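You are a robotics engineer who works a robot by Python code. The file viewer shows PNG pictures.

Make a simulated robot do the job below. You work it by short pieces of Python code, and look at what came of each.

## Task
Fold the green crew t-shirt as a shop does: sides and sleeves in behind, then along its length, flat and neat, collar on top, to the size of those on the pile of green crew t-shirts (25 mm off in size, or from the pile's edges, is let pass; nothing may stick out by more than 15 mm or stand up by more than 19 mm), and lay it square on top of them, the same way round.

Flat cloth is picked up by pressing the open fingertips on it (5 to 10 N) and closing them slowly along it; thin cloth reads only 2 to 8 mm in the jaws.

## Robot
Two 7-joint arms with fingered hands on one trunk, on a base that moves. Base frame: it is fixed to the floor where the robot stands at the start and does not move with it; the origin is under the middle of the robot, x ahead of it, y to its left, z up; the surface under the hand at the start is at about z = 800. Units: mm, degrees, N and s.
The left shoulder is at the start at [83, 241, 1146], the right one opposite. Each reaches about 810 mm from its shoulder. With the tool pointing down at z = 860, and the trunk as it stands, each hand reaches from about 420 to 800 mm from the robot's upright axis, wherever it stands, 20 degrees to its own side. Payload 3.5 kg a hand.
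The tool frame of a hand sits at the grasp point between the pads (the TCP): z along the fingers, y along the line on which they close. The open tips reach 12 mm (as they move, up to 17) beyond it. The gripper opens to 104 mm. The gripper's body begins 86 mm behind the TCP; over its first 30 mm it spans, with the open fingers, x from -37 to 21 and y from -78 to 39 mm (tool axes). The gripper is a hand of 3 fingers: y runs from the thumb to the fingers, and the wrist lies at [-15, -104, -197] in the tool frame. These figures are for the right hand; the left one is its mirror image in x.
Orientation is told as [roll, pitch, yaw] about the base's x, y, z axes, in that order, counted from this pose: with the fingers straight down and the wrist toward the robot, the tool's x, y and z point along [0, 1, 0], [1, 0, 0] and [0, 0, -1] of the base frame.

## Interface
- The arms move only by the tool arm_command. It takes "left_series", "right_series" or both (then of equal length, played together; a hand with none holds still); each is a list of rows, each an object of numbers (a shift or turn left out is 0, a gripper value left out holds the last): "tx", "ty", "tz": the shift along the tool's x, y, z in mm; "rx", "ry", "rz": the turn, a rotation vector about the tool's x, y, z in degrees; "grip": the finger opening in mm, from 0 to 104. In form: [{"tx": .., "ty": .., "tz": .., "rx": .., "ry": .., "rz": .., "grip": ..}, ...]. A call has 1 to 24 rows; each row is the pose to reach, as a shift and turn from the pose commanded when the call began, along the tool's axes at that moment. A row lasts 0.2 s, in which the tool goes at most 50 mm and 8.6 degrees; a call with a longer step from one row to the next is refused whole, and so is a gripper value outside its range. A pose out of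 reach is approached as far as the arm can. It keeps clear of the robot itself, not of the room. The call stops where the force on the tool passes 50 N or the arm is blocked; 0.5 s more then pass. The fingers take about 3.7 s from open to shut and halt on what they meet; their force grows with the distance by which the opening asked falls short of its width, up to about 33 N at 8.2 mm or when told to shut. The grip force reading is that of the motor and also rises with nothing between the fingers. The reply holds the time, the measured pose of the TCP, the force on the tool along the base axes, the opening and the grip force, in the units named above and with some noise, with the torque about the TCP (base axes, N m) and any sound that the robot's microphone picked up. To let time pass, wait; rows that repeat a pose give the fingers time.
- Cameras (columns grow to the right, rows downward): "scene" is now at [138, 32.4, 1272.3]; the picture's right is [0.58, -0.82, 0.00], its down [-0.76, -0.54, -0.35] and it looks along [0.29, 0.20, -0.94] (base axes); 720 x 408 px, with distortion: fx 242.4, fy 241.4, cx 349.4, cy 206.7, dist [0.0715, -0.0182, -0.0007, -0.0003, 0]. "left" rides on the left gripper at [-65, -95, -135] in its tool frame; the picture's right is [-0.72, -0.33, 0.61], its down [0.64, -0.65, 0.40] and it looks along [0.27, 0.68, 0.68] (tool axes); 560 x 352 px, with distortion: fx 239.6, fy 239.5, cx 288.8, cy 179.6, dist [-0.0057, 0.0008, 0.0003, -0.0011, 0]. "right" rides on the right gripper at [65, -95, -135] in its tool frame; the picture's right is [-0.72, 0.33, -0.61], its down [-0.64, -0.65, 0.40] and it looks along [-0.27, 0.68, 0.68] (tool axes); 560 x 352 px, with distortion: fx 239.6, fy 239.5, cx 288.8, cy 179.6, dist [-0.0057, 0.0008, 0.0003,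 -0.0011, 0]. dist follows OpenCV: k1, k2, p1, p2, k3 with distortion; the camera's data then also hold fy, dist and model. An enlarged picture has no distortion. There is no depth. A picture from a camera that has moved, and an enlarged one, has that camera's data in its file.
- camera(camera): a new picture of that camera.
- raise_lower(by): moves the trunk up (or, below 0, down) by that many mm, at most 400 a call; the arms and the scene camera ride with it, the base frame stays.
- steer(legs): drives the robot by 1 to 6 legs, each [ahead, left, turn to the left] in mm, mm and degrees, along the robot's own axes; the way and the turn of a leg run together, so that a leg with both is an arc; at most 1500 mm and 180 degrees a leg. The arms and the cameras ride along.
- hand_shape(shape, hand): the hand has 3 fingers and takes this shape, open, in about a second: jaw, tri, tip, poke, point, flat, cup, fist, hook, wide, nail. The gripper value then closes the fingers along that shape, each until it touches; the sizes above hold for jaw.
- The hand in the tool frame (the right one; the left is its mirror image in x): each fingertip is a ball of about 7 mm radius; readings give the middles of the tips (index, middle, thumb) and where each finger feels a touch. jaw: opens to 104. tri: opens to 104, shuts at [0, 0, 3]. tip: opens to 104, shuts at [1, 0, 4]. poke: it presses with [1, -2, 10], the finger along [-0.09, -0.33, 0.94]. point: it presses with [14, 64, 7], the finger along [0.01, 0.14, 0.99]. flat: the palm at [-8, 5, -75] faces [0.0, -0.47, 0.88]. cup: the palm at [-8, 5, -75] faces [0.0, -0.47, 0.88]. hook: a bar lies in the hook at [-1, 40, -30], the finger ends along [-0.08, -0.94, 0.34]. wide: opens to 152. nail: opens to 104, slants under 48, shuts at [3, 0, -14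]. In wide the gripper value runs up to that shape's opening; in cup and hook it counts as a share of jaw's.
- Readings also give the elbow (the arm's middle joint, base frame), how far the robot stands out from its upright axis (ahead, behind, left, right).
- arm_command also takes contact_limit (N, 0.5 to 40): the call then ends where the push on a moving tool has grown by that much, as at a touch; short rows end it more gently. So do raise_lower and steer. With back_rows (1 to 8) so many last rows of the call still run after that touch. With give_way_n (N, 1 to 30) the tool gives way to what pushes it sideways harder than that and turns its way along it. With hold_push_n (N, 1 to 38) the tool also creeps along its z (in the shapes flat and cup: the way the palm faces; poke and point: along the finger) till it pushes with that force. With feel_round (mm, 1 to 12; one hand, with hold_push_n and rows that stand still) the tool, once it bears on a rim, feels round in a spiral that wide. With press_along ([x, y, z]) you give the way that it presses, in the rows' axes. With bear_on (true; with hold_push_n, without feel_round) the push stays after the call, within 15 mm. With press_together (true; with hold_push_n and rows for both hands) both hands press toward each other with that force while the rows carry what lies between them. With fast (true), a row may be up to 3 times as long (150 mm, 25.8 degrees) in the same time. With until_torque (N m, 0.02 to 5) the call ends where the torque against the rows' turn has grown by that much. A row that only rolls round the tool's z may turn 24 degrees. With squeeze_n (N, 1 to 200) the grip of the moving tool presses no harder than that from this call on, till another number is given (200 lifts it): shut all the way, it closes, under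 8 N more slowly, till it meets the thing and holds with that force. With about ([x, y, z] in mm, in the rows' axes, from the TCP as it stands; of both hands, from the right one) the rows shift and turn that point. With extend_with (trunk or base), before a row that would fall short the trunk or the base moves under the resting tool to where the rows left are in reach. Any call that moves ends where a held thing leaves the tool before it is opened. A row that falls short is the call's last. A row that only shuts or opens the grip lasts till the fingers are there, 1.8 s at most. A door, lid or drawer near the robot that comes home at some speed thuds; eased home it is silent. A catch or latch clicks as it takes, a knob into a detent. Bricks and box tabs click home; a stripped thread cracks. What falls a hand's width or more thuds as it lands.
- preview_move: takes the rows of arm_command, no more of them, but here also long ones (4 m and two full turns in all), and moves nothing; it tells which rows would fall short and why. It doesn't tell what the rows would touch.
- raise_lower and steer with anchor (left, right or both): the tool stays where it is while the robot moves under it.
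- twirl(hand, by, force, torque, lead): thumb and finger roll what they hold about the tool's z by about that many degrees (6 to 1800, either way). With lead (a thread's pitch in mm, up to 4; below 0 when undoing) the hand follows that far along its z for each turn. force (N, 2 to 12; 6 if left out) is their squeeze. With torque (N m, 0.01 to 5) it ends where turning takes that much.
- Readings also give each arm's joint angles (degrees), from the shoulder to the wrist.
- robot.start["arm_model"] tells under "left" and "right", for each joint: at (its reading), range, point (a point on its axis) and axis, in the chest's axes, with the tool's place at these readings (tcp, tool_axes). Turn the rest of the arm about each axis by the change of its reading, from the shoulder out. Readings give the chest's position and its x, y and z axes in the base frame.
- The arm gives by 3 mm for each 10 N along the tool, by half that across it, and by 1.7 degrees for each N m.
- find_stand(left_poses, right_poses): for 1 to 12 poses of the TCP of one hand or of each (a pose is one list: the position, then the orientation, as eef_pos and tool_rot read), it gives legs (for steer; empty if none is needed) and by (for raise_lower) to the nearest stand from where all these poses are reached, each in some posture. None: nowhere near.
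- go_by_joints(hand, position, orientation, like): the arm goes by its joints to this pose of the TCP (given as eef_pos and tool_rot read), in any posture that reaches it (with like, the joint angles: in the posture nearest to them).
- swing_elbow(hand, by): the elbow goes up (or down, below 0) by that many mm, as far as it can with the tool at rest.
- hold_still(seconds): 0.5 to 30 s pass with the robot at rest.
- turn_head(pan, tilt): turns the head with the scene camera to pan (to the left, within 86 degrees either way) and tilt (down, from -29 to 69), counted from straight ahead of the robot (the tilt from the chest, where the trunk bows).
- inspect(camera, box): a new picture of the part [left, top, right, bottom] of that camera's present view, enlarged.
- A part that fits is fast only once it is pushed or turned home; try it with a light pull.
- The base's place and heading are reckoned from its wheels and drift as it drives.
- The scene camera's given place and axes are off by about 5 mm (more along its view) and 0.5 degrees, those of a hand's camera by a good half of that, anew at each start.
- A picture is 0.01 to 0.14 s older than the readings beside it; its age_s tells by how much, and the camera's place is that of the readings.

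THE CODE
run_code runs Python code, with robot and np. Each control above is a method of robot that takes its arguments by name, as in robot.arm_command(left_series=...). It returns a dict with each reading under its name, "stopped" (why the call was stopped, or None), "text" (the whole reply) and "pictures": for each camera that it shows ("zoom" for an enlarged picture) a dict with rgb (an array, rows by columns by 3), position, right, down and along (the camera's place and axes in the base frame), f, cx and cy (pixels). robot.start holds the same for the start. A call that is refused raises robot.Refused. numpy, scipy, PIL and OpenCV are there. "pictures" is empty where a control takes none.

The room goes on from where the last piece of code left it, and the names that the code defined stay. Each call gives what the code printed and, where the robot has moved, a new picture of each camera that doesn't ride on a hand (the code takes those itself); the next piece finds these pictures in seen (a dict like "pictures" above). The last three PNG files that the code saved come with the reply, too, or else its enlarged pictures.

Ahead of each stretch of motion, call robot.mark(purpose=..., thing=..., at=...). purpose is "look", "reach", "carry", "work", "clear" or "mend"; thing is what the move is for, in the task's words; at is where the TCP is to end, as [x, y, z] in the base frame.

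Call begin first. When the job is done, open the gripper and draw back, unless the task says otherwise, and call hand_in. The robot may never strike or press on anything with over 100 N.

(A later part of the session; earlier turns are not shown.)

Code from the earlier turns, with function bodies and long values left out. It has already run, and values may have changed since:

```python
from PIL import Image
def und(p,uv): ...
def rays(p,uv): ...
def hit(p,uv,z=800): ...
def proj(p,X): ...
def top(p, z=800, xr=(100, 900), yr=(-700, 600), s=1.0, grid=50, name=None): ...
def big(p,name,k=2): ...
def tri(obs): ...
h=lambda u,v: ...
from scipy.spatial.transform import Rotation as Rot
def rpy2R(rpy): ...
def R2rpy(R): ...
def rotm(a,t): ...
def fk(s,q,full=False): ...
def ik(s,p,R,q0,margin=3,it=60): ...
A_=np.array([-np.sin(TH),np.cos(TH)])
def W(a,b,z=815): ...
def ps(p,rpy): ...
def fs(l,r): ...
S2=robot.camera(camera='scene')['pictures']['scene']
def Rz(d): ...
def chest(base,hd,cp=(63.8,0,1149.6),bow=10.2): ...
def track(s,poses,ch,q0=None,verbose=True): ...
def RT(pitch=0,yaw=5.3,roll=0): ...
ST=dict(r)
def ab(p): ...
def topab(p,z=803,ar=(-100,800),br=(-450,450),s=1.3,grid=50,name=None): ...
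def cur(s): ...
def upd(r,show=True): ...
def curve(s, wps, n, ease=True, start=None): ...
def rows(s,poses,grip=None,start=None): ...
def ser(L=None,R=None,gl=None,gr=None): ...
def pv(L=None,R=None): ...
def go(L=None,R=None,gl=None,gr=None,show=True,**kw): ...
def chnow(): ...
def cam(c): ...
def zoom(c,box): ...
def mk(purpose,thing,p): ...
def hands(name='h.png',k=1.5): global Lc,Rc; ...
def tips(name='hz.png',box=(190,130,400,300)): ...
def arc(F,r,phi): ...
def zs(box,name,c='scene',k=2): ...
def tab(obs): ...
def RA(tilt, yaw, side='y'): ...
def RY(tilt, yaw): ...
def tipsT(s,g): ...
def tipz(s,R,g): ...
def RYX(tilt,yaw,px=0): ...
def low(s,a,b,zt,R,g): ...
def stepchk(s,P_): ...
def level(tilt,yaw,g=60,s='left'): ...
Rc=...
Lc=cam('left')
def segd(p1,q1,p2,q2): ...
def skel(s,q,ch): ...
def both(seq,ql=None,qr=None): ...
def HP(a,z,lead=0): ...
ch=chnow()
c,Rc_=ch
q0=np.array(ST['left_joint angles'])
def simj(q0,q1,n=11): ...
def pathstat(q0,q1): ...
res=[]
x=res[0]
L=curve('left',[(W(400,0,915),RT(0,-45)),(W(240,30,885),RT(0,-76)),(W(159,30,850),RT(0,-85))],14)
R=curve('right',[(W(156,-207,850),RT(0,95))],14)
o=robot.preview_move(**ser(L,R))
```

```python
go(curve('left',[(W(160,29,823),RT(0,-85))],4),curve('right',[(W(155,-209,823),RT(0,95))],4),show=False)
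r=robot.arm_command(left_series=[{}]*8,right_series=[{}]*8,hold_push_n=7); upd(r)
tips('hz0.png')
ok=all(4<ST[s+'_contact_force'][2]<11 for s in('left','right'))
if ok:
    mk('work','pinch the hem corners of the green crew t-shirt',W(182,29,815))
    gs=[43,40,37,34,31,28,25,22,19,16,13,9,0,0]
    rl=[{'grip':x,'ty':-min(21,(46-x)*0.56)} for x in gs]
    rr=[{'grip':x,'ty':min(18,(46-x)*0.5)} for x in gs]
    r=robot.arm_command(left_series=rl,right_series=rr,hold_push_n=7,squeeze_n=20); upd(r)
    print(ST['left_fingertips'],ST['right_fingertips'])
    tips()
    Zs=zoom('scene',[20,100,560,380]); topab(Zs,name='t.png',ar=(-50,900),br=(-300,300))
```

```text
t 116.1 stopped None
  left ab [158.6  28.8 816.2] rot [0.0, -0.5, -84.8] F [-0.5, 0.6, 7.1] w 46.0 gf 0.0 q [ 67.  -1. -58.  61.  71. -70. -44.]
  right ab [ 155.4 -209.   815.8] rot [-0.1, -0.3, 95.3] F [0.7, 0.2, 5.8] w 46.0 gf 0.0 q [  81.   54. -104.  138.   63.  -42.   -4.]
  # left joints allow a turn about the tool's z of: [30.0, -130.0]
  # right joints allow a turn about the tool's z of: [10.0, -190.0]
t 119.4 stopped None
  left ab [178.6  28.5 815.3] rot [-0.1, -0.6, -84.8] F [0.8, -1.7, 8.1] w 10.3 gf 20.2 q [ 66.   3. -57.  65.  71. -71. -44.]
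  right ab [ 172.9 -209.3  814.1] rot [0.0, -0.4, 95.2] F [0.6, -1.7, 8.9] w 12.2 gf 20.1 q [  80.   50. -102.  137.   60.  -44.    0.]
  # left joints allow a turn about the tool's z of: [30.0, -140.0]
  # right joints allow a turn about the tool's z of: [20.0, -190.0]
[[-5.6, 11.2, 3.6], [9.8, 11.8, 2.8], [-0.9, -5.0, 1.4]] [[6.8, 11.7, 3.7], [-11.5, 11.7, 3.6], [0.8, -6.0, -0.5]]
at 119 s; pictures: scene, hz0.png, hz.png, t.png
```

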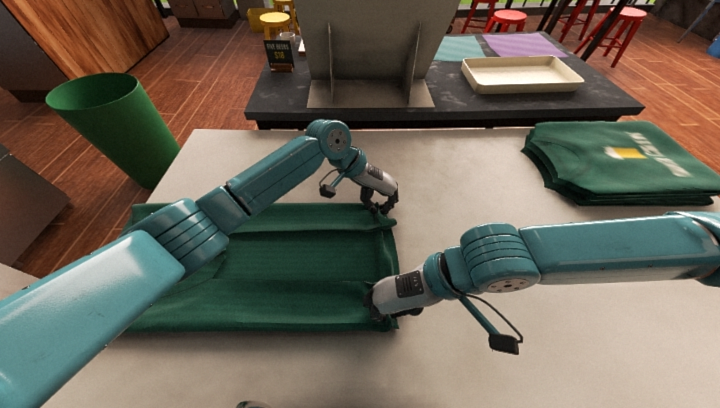

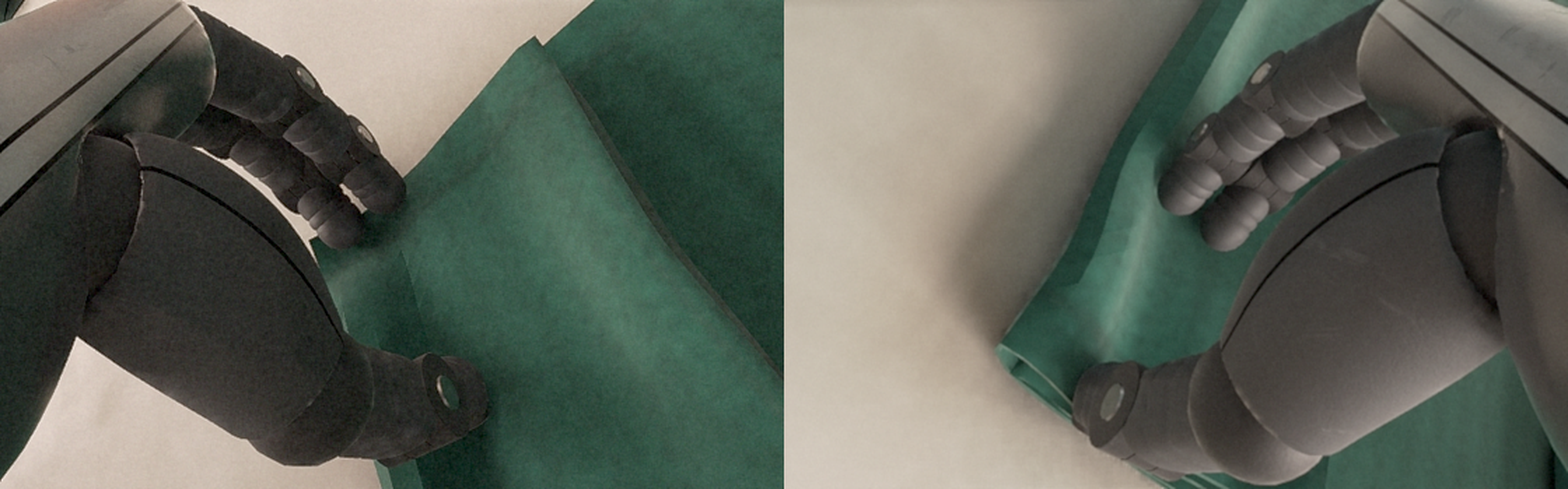

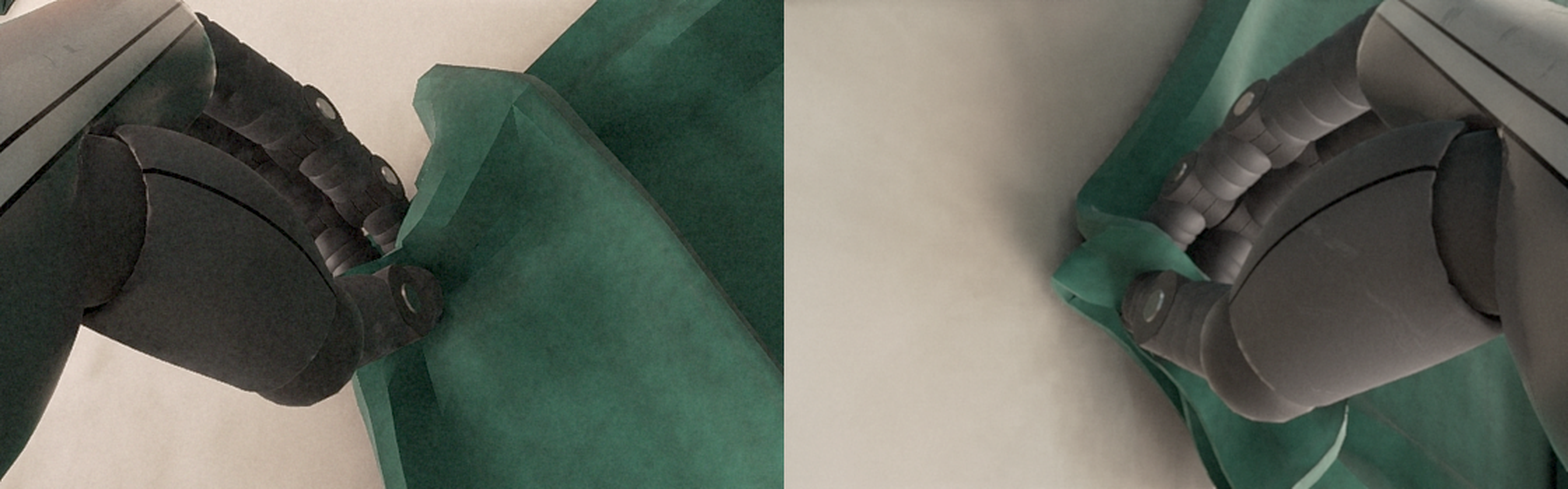

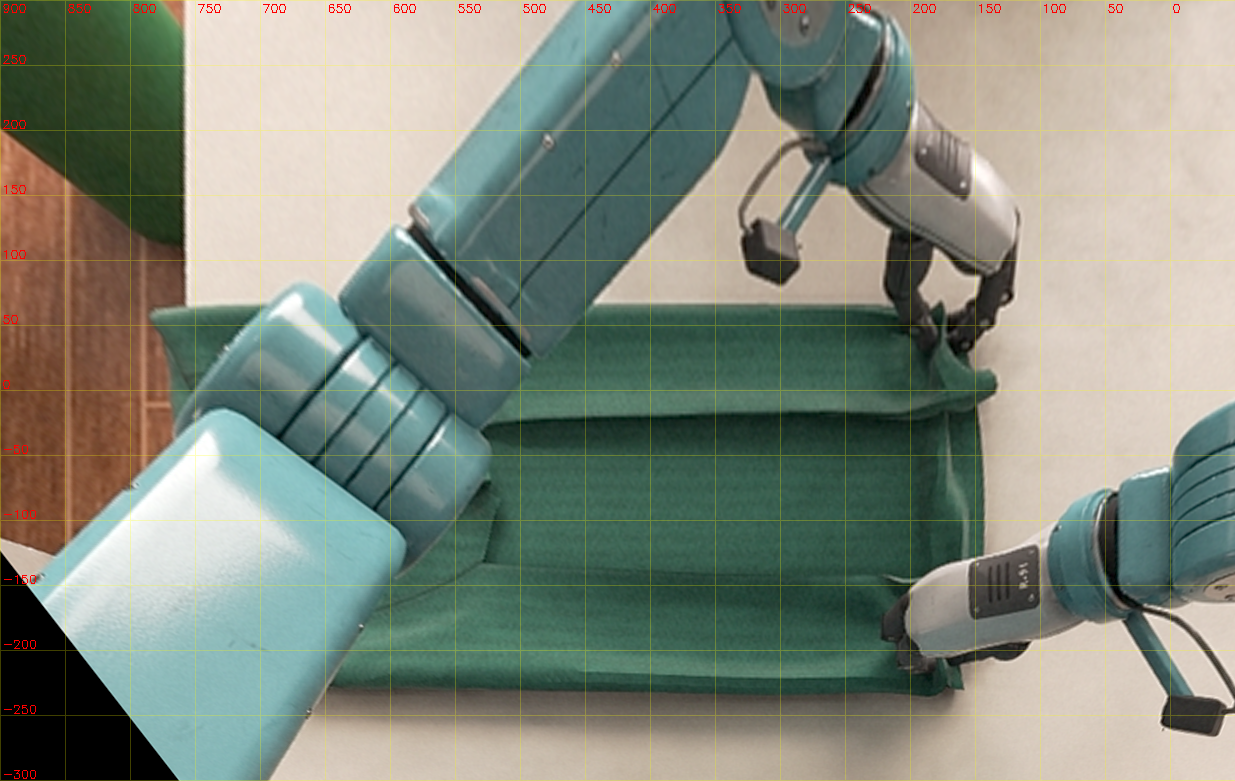

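```python
def HP2(a,z,lead=0,yl=-85,yr=95): return (W(a+3,30,z),RT(-lead,yl)),(W(a-2,-210,z),RT(lead,yr))
wp=[HP2(180,845),HP2(225,925),HP2(305,1000)]
L=curve('left',[w[0] for w in wp],13);R=curve('right',[w[1] for w in wp],13)
o=robot.preview_move(**ser(L,R)); print(o['text'].split('\n')[0])
if 'every row' in o['text']:
    mk('work','fold the green crew t-shirt along its length',L[-1][0])
    go(L,R)
    hands()
    Zs=zs([20,60,560,380],'z.png')
    print(ST['chest position'],ST['stands out'])
```

```text
every row is in reach
t 122.5 stopped None
  left ab [309.3  29.8 997.5] rot [0.4, 0.2, -84.8] F [0.3, -0.3, -0.2] w 8.5 gf 19.9 q [ 78.  20. -44.  85.  85. -94. -35.]
  right ab [ 303.6 -209.9  996.6] rot [0.1, 0.2, 95.2] F [0.3, -0.4, -0.1] w 10.3 gf 19.9 q [103.  20. -82. 130.  84. -60.  24.]
  # left joints allow a turn about the tool's z of: [70.0, -220.0]
  # right joints allow a turn about the tool's z of: [10.0, -200.0]
[106.7, 35.0, 1150.1] [590.0, 240.0, 400.0, 380.0]
at 123 s; pictures: scene, h.png, z.png
```

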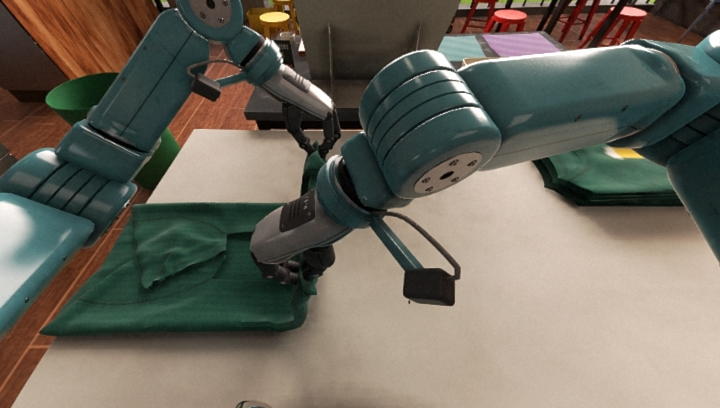

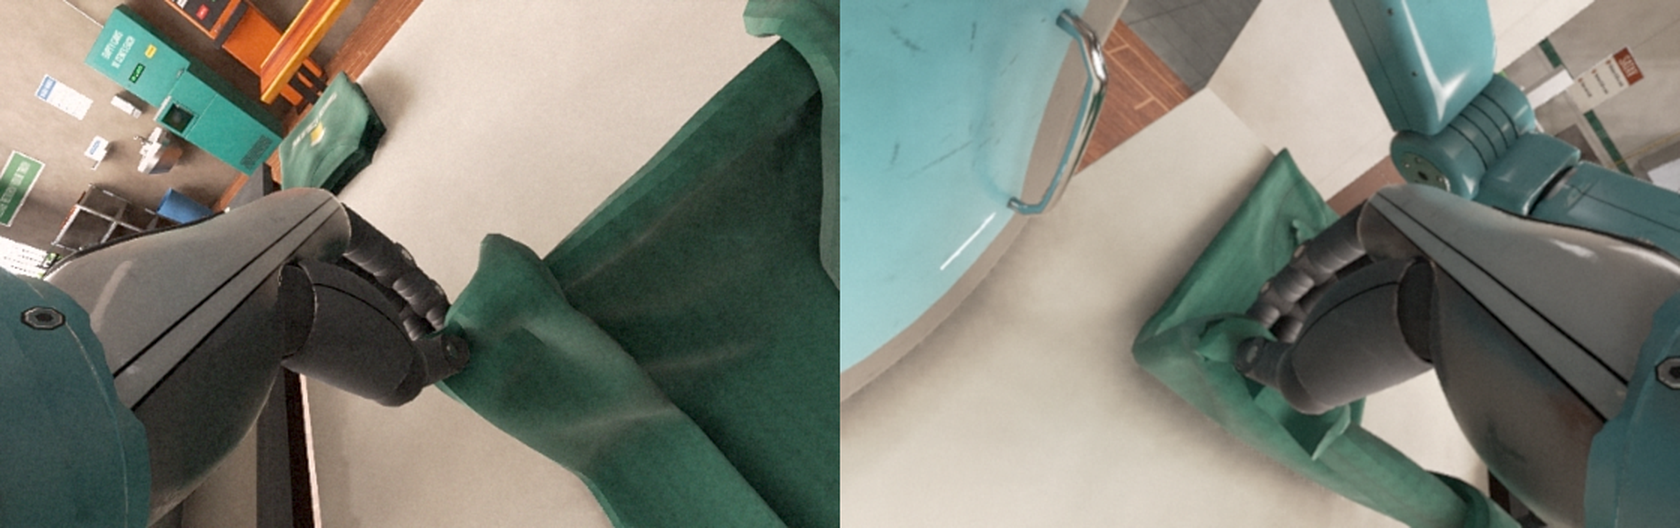

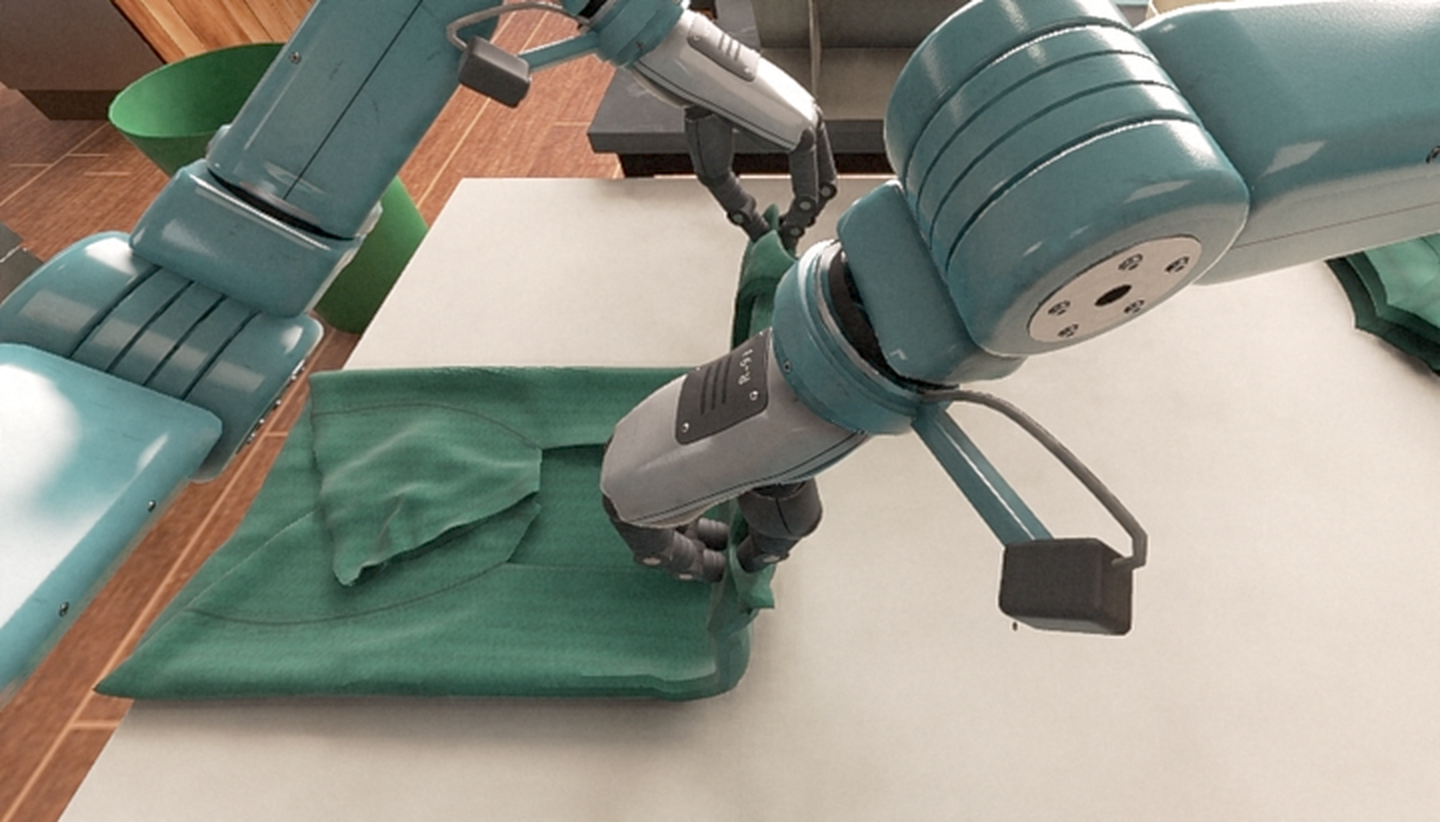

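```python
mk('work','fold the green crew t-shirt along its length',W(514,22,997))
r=robot.steer(legs=[[-8,205,0]]); upd(r)
print(ST['robot x, y, heading'],ab(ST['robot x, y, heading'][:2]))
hands()
Zs=zs([100,60,600,380],'z.png'); topab(Zs,name='t.png',ar=(200,900),br=(-300,300))
wp=[HP2(600,962,4),HP2(672,900,8),HP2(716,850,10)]
L=curve('left',[w[0] for w in wp],14);R=curve('right',[w[1] for w in wp],14)
o=robot.preview_move(**ser(L,R)); print(o['text'])
```

```text
t 125.2 stopped None
  left ab [514.3  23.4 997.1] rot [0.3, 0.2, -84.9] F [-0.1, 0.0, 0.8] w 8.5 gf 19.8 q [ 78.  20. -44.  85.  85. -94. -35.]
  right ab [ 509.3 -216.3  996.4] rot [0.0, 0.1, 95.2] F [0.1, -1.0, 0.2] w 10.3 gf 20.4 q [103.  20. -82. 130.  84. -60.  24.]
[19.7, 236.8, 4.9] [ 458.23292148 -503.12376179]
right hand would fall short: row 14 (row 14: joint 2 at its end (1 is at the shoulder); short by 8.0 mm and 0.0 degrees; no clear posture reaches the last pose from here; it does with the base 0.0 mm ahead and 100.0 to the left; it does with the tool turned by [10.0, 11.0, -2.0] degrees about the base axes; with extend_with the robot looks for a place from which the rows are in reach)
left fingertips at the last pose, as now bent (base frame): [[522.0, 534.0, 848.0], [538.0, 535.0, 849.0], [525.0, 552.0, 848.0]]
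right fingertips at the last pose, as now bent (base frame): [[282.0, 529.0, 845.0], [297.0, 529.0, 845.0], [288.0, 512.0, 850.0]]
at 128 s; pictures: scene, h.png, z.png, t.png
```

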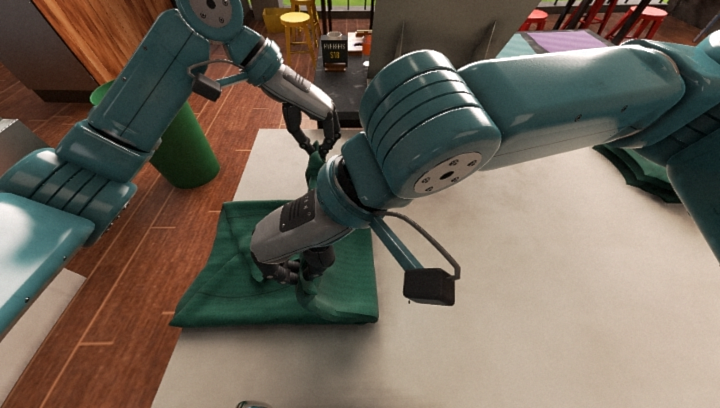

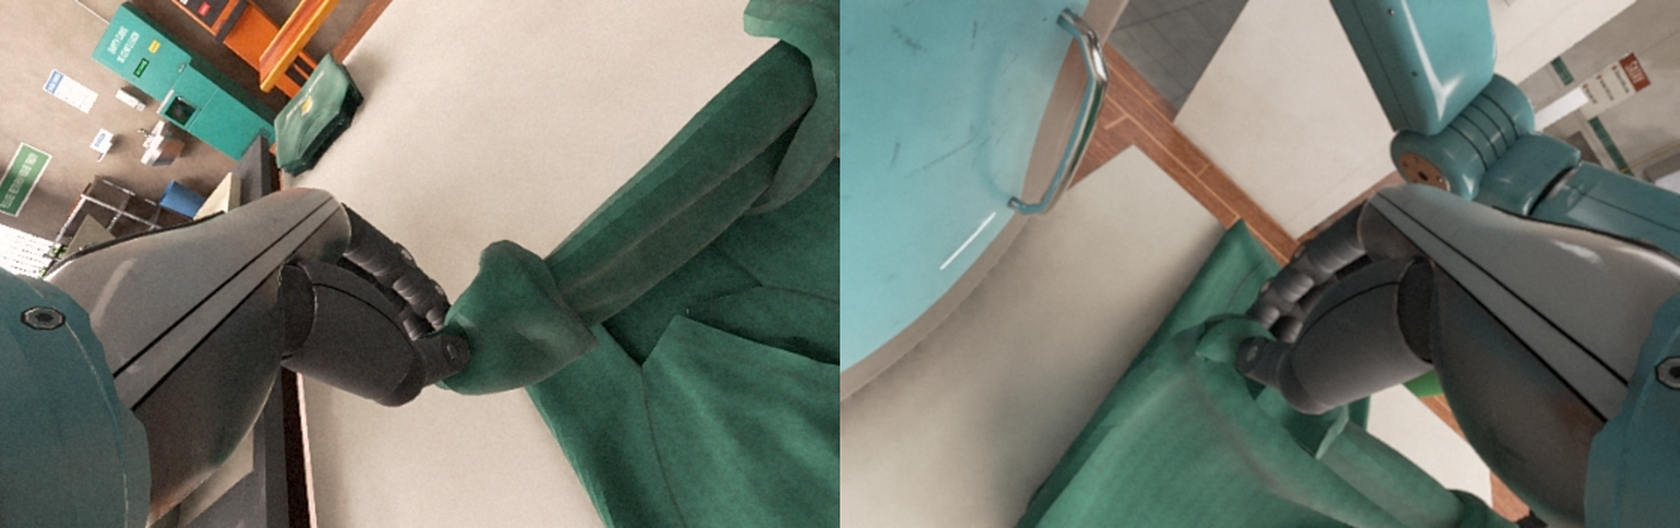

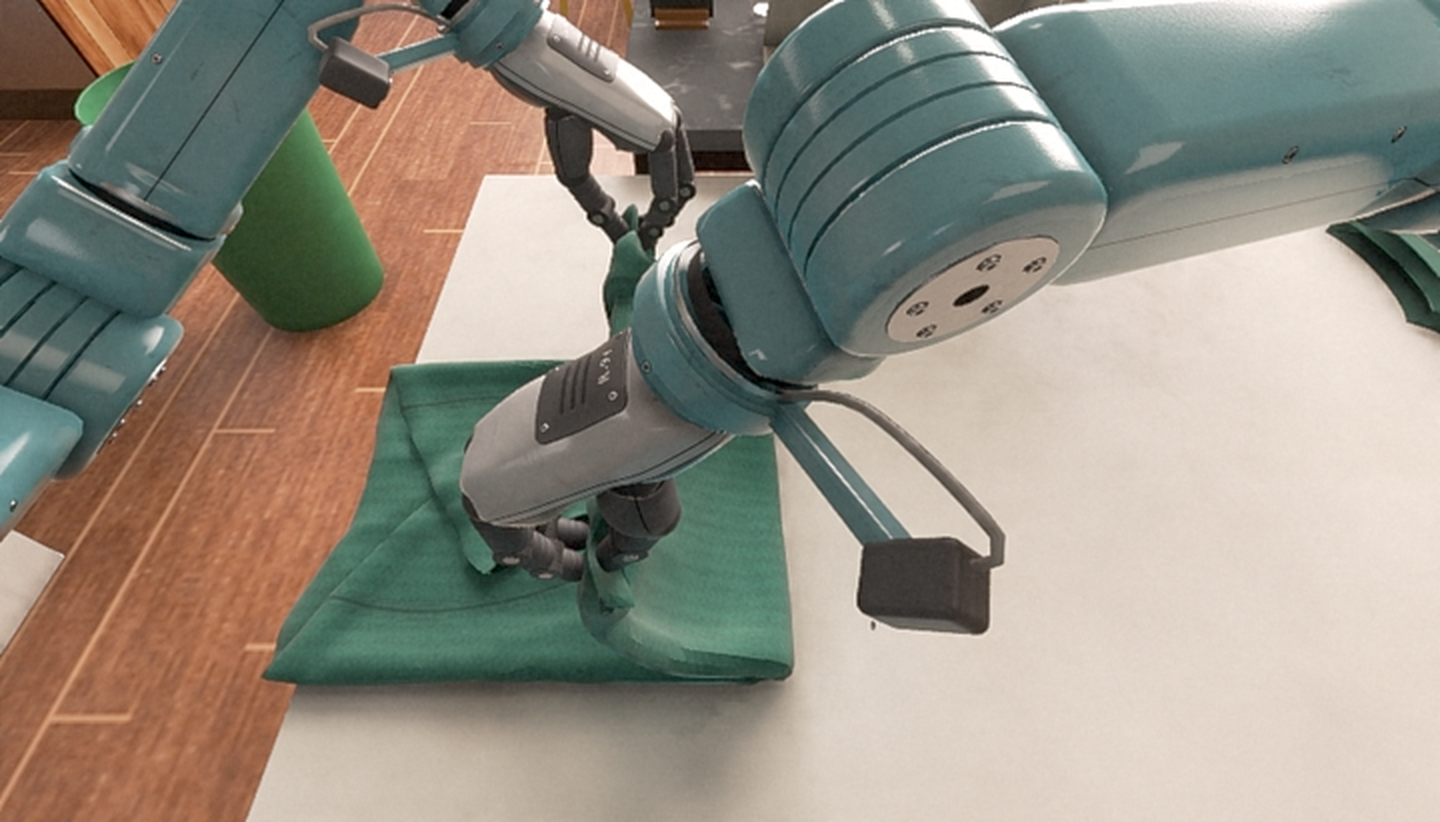

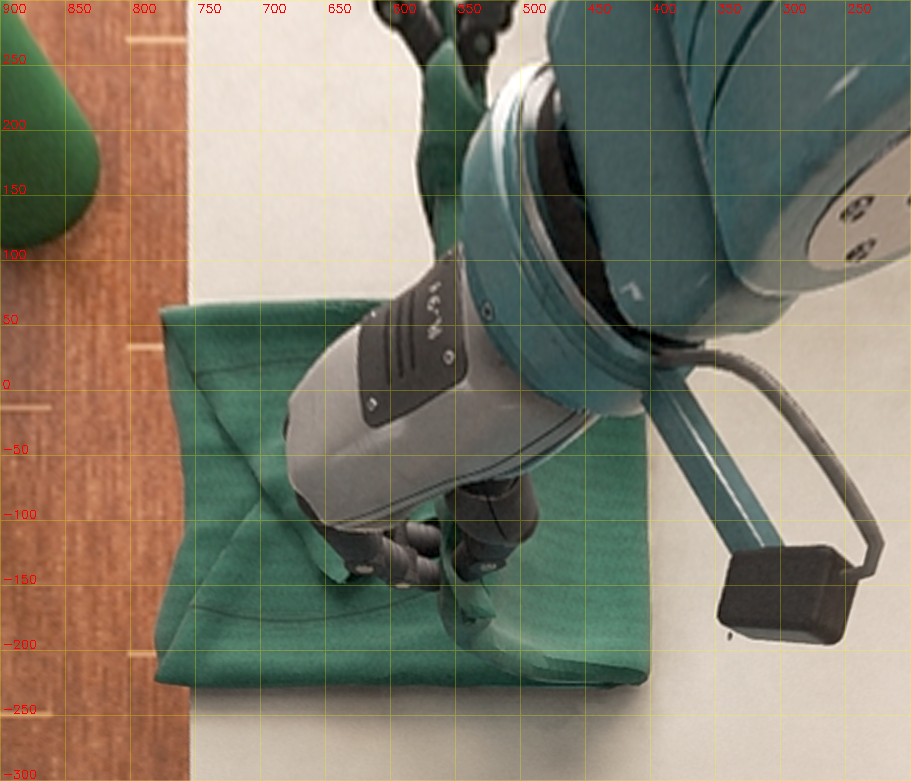

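```python
def HP3(a,z,ll=0,lr=0,tr=0): return (W(a+3,33,z),RT(-ll,-85)),(W(a-2,-207,z),Rot.from_rotvec(np.radians(tr)*np.array([A_[0],A_[1],0])).as_matrix()@RT(lr,95))
for lr,tr in [(4,4),(0,5),(0,10),(-5,10)]:
    wp=[HP3(600,962,4,lr/2,tr/3),HP3(672,900,8,lr,tr*2/3),HP3(712,848,10,lr,tr)]
    L=curve('left',[w[0] for w in wp],14);R=curve('right',[w[1] for w in wp],14)
    ex=HP3(728,840,10,lr,tr)
    o=robot.preview_move(**ser(L+[ex[0]],R+[ex[1]])); print(lr,tr,o['text'].split('\n')[0])
    if 'every row' in o['text']: break
if 'every row' in o['text']:
    mk('work','fold the green crew t-shirt along its length',L[-1][0])
    go(L,R)
    hands()
    Zs=zs([100,100,500,380],'z.png'); topab(Zs,name='t.png',ar=(350,900),br=(-300,200),s=2)
```

```text
4 4 every row is in reach
t 133.1 stopped None
  left ab [715.8  32.8 848.7] rot [0.0, -9.6, -85.1] F [-1.4, -1.5, 0.5] w 8.5 gf 19.9 q [ 56.  39. -32.  69.  96. -90. -77.]
  right ab [ 710.5 -207.2  848. ] rot [4.0, 3.8, 95.3] F [0.2, -1.1, 0.9] w 10.1 gf 20.3 q [ 82. -19. -93.  80.  71. -56.  11.]
  # left joints allow a turn about the tool's z of: [100.0, -230.0]
  # right joints allow a turn about the tool's z of: [30.0, -20.0]
at 133 s; pictures: scene, h.png, z.png, t.png
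```

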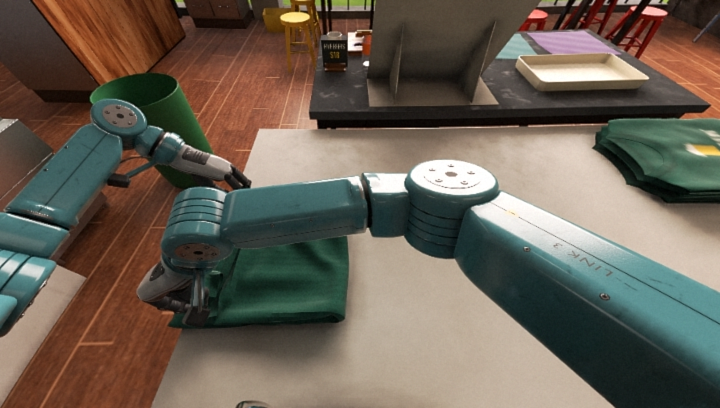

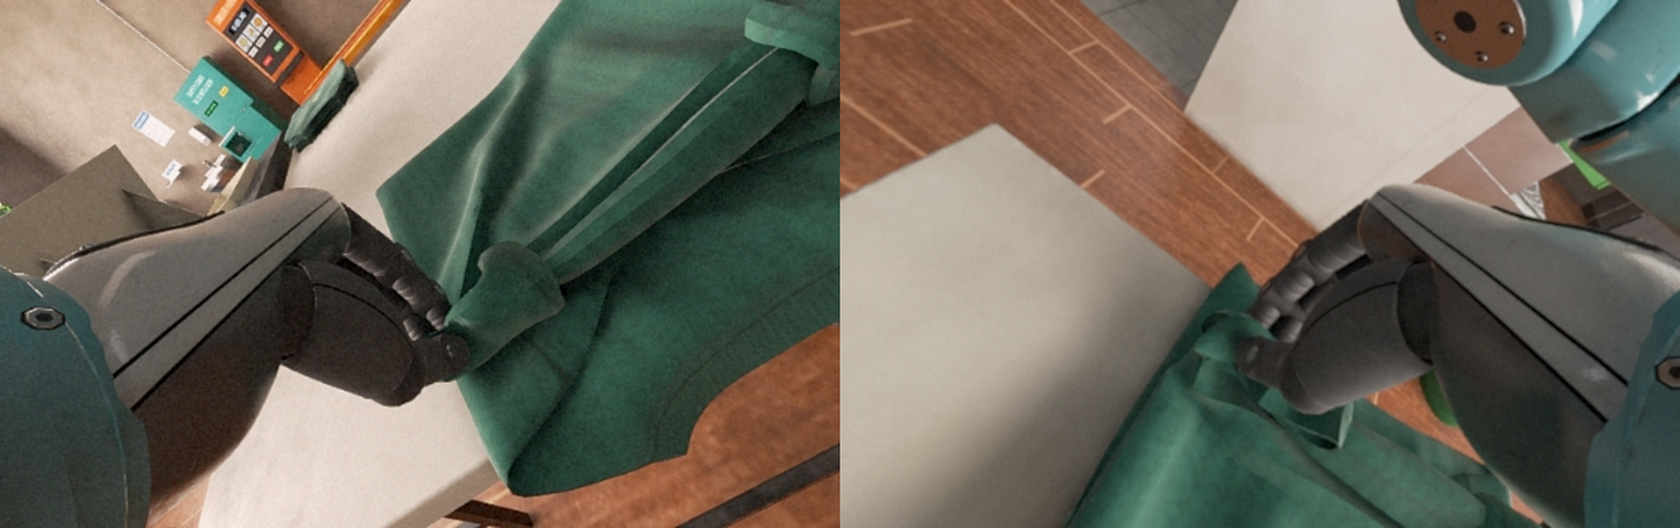

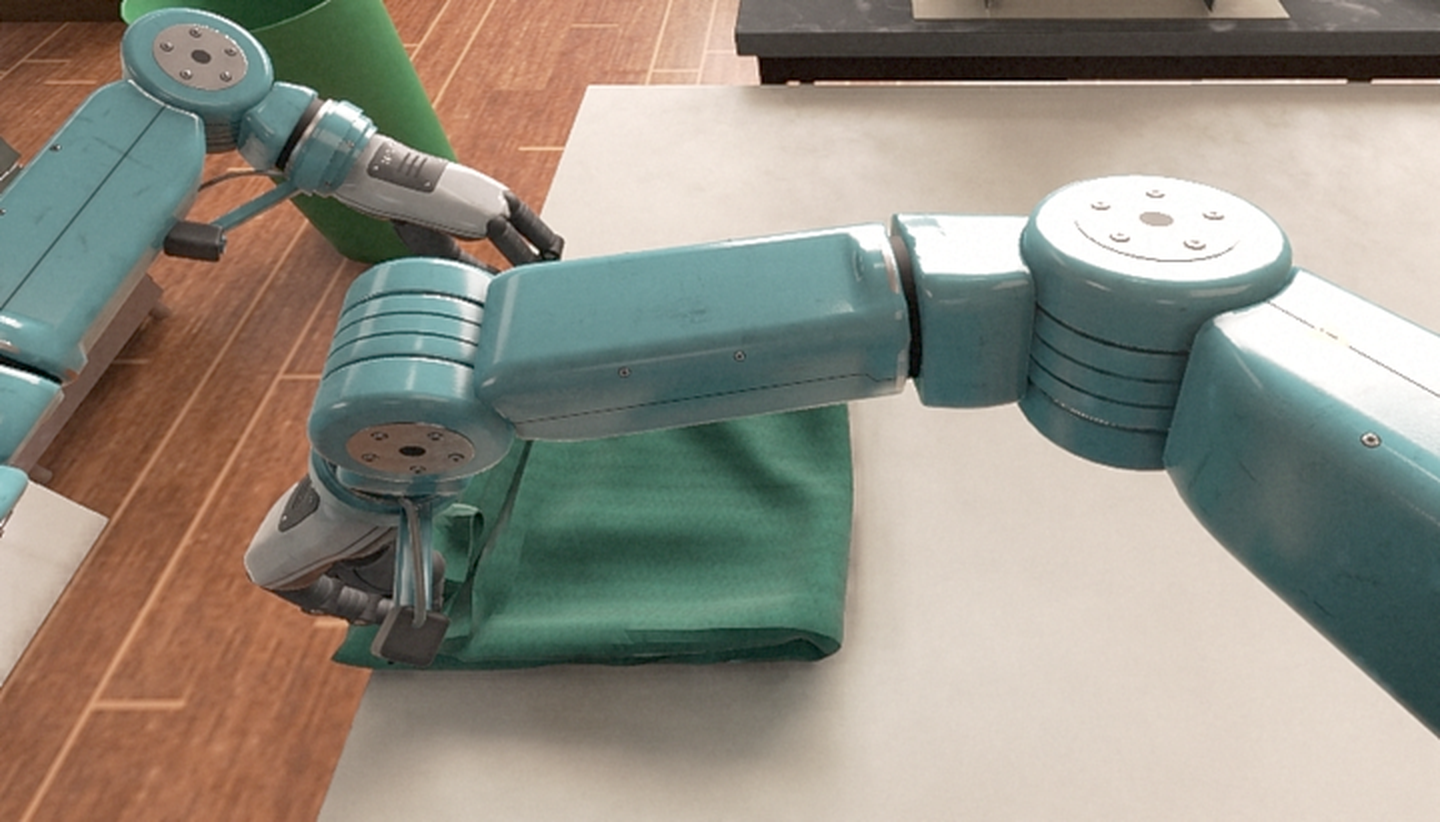

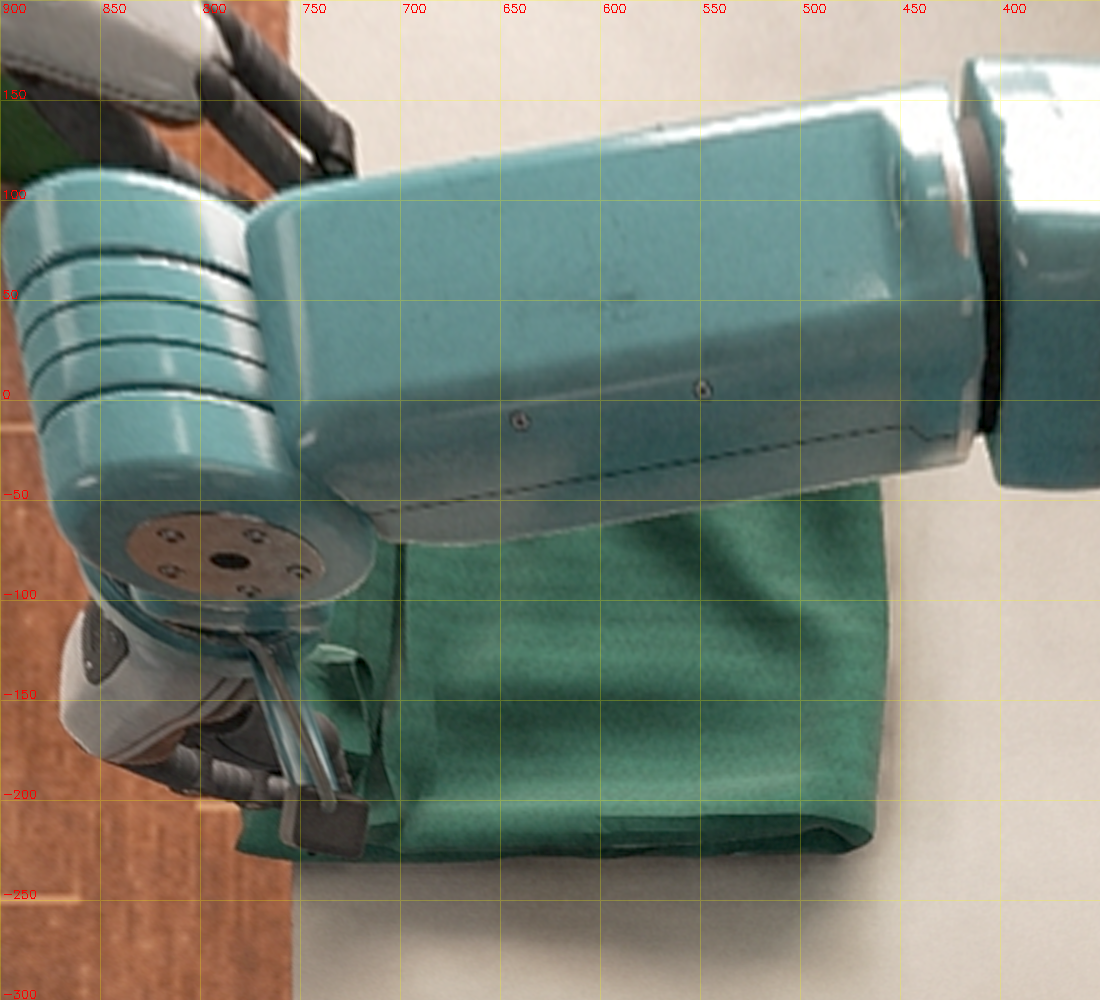

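```python
print('wall',ab(hit(S2,[h(675,383),h(620,395),h(760,332)],0)).round())
def RB(f,l,z,pitch=0,yaw=0,roll=0):
    x,y,hd=ST['robot x, y, heading']
    return np.array([x,y,0])+Rz(hd)@np.array([f,l,z]), Rz(hd)@rpy2R([roll,pitch,yaw])
pl,Rl=cur('left');pr,Rr=cur('right')
dz=np.array([0,0,-10.]);da=np.r_[A_,0]
L=curve('left',[(pl+dz+da*2,Rl)],2);R=curve('right',[(pr+dz+da*2,Rr)],2)
L+=curve('left',[(pl+dz+da*6,Rl)],6,ease=False,start=L[-1]);R+=curve('right',[(pr+dz+da*6,Rr)],6,ease=False,start=R[-1])
L+=curve('left',[(pl+[0,0,40]+da*8,Rl),RB(545,200,940,5,-50),RB(560,115,940,15,0)],16,start=L[-1])
R+=curve('right',[(pr+[0,0,40]+da*2,Rr),RB(400,80,940,5,55),RB(560,-115,940,15,0)],16,start=R[-1])
print(stepchk('left',L),stepchk('right',R))
g=[None,None,16,21,26,31,36,42]+[42]*16
o=robot.preview_move(**ser(L,R)); print(o['text'].split('\n')[0])
```

```text
wall [[1831.  196.   -0.]
 [1854.  -44.    0.]
 [2024.  737.    0.]]
(np.float64(20.16980873332956), np.float64(8.665447732905438)) (np.float64(49.578913570080445), np.float64(8.54964831861883))
every row is in reach
at 133 s; pictures: scene
```

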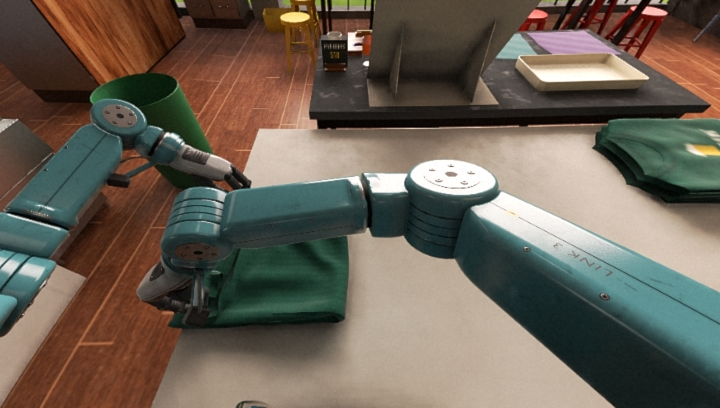

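```python
L1=L[:8]+curve('left',[(pl+[0,0,55]+da*8,Rl)],4,start=L[7]);R1=R[:8]+curve('right',[(pr+[0,0,55]+da*2,Rr)],4,start=R[7])
mk('clear','hem of the green crew t-shirt',L1[-1][0])
go(L1,R1,g[:12],g[:12])
hands()
if max(abs(ST[s+'_contact_force'][2]) for s in('left','right'))<3 and min(ST['left_width'],ST['right_width'])>35:
    L=curve('left',[RB(545,200,940,5,-50),RB(560,115,945,15,0)],17);R=curve('right',[RB(400,80,945,5,55),RB(560,-115,945,15,0)],17)
    print(stepchk('left',L),stepchk('right',R))
    mk('clear','hem of the green crew t-shirt',L[-1][0])
    go(L,R)
    Zs=zs([100,100,500,380],'z.png'); topab(Zs,name='t.png',ar=(350,900),br=(-300,200),s=2)
```

```text
t 137.9 stopped None
  left ab [724.   32.6 903.5] rot [0.0, -10.0, -85.1] F [0.0, -0.7, 0.0] w 42.3 gf 0.1 q [ 61.  41. -30.  72.  98. -95. -71.]
  right ab [ 712.2 -207.2  903.3] rot [3.9, 3.8, 95.3] F [0.0, -0.7, 0.0] w 39.1 gf 0.0 q [ 88. -20. -88.  82.  75. -61.  13.]
  # left joints allow a turn about the tool's z of: [100.0, -230.0]
  # right joints allow a turn about the tool's z of: [30.0, -20.0]
(np.float64(11.864086550700941), np.float64(7.176170782464091)) (np.float64(34.28039305801067), np.float64(7.460748287430179))
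t 141.8 stopped None
  left ab [569.8  57.8 944.7] rot [0.1, 14.9, 4.9] F [-1.1, 0.9, 1.1] w 42.3 gf 0.1 q [  74.   20.  -49.   92.   44. -106.   49.]
  right ab [340.1  55.8 945.3] rot [-0.2, 15.3, 5.0] F [-0.1, -0.1, 1.0] w 39.1 gf 0.0 q [ 99.  29. -85.  92.  70. -85.  63.]
  # left joints allow a turn about the tool's z of: [110.0, -90.0]
  # right joints allow a turn about the tool's z of: [90.0, -110.0]
at 142 s; pictures: scene, h.png, z.png, t.png
```

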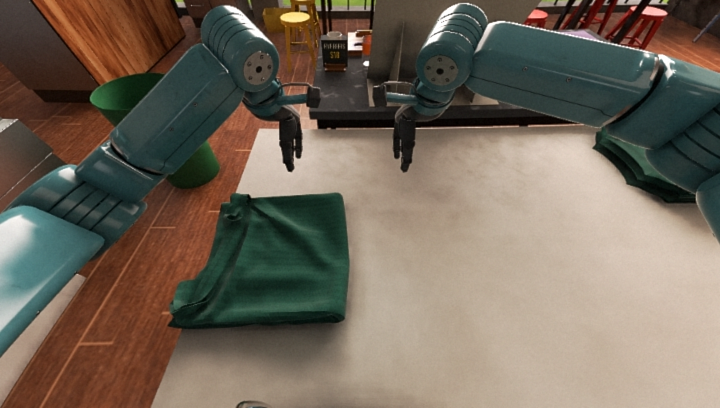

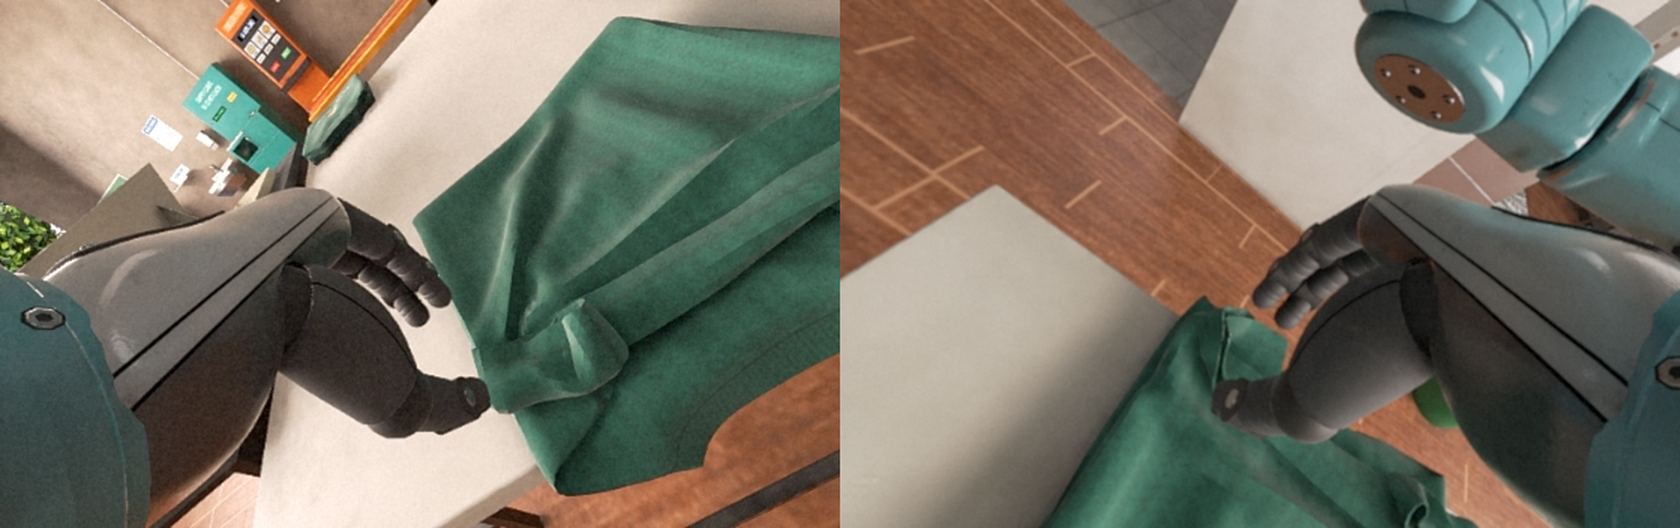

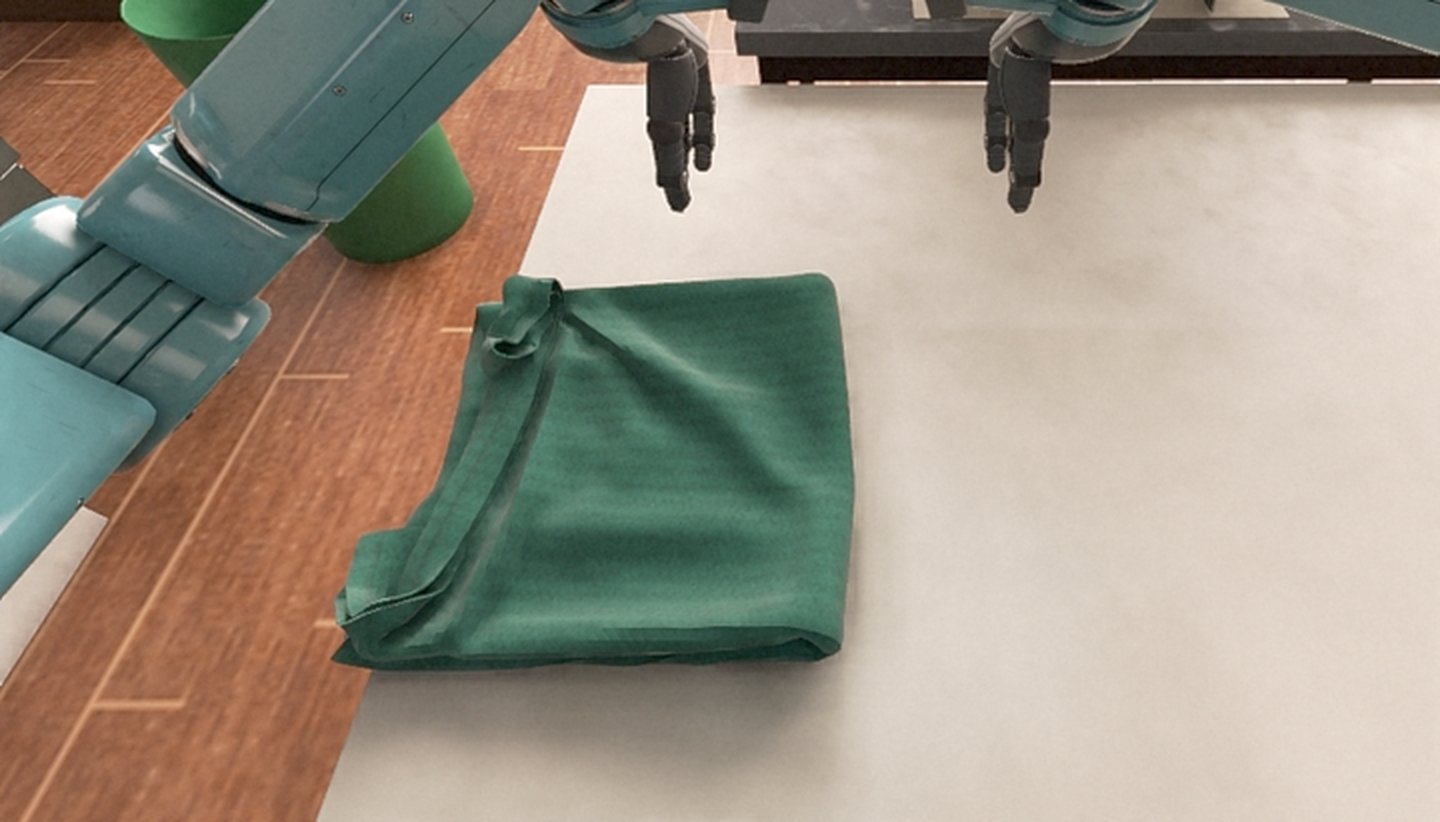

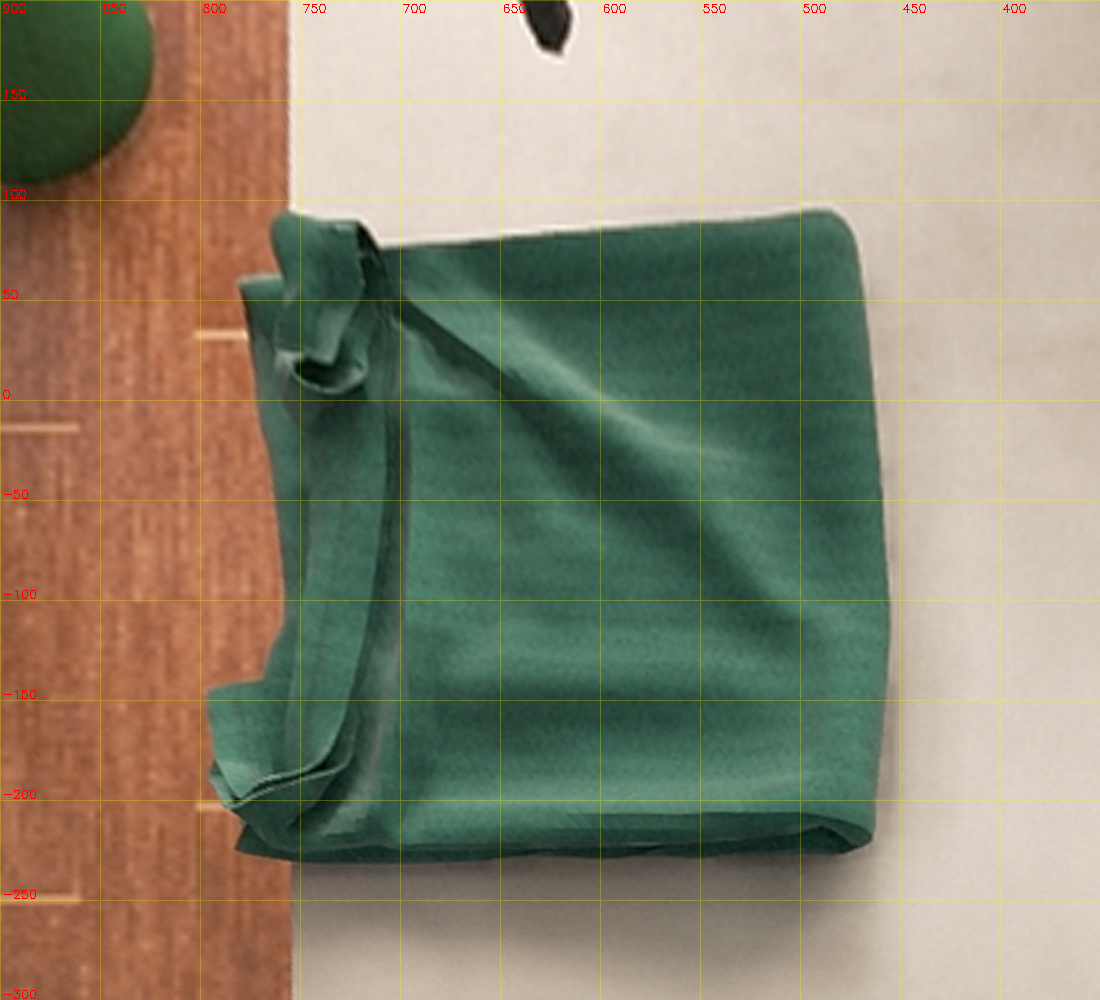

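```python
mk('reach','collar end of the folded green crew t-shirt',W(690,30,945))
r=robot.steer(legs=[[-200,172,0],[0,971,-89.6]]); upd(r)
print(ST['robot x, y, heading'],ab(ST['robot x, y, heading'][:2]))
Sc=cam('scene'); hands()
Zs=zs([200,80,500,300],'z.png'); topab(Zs,name='t.png',ar=(350,900),br=(-400,200),s=1.7)
```

```text
t 148.2 stopped None
  left ab [662.6   9.6 944.3] rot [0.1, 14.9, -87.0] F [0.5, 0.0, 0.6] w 42.3 gf 0.1 q [  74.   20.  -49.   92.   44. -106.   49.]
  right ab [ 672.3 -219.6  945.5] rot [-0.3, 15.2, -86.9] F [-0.6, 0.1, 0.8] w 39.1 gf 0.1 q [ 99.  29. -85.  92.  70. -85.  63.]
  # cut short: leg 2
[365.9, 1044.0, -86.8] [1230.00320048  -83.84233309]
at 148 s; pictures: scene, h.png, z.png, t.png
```

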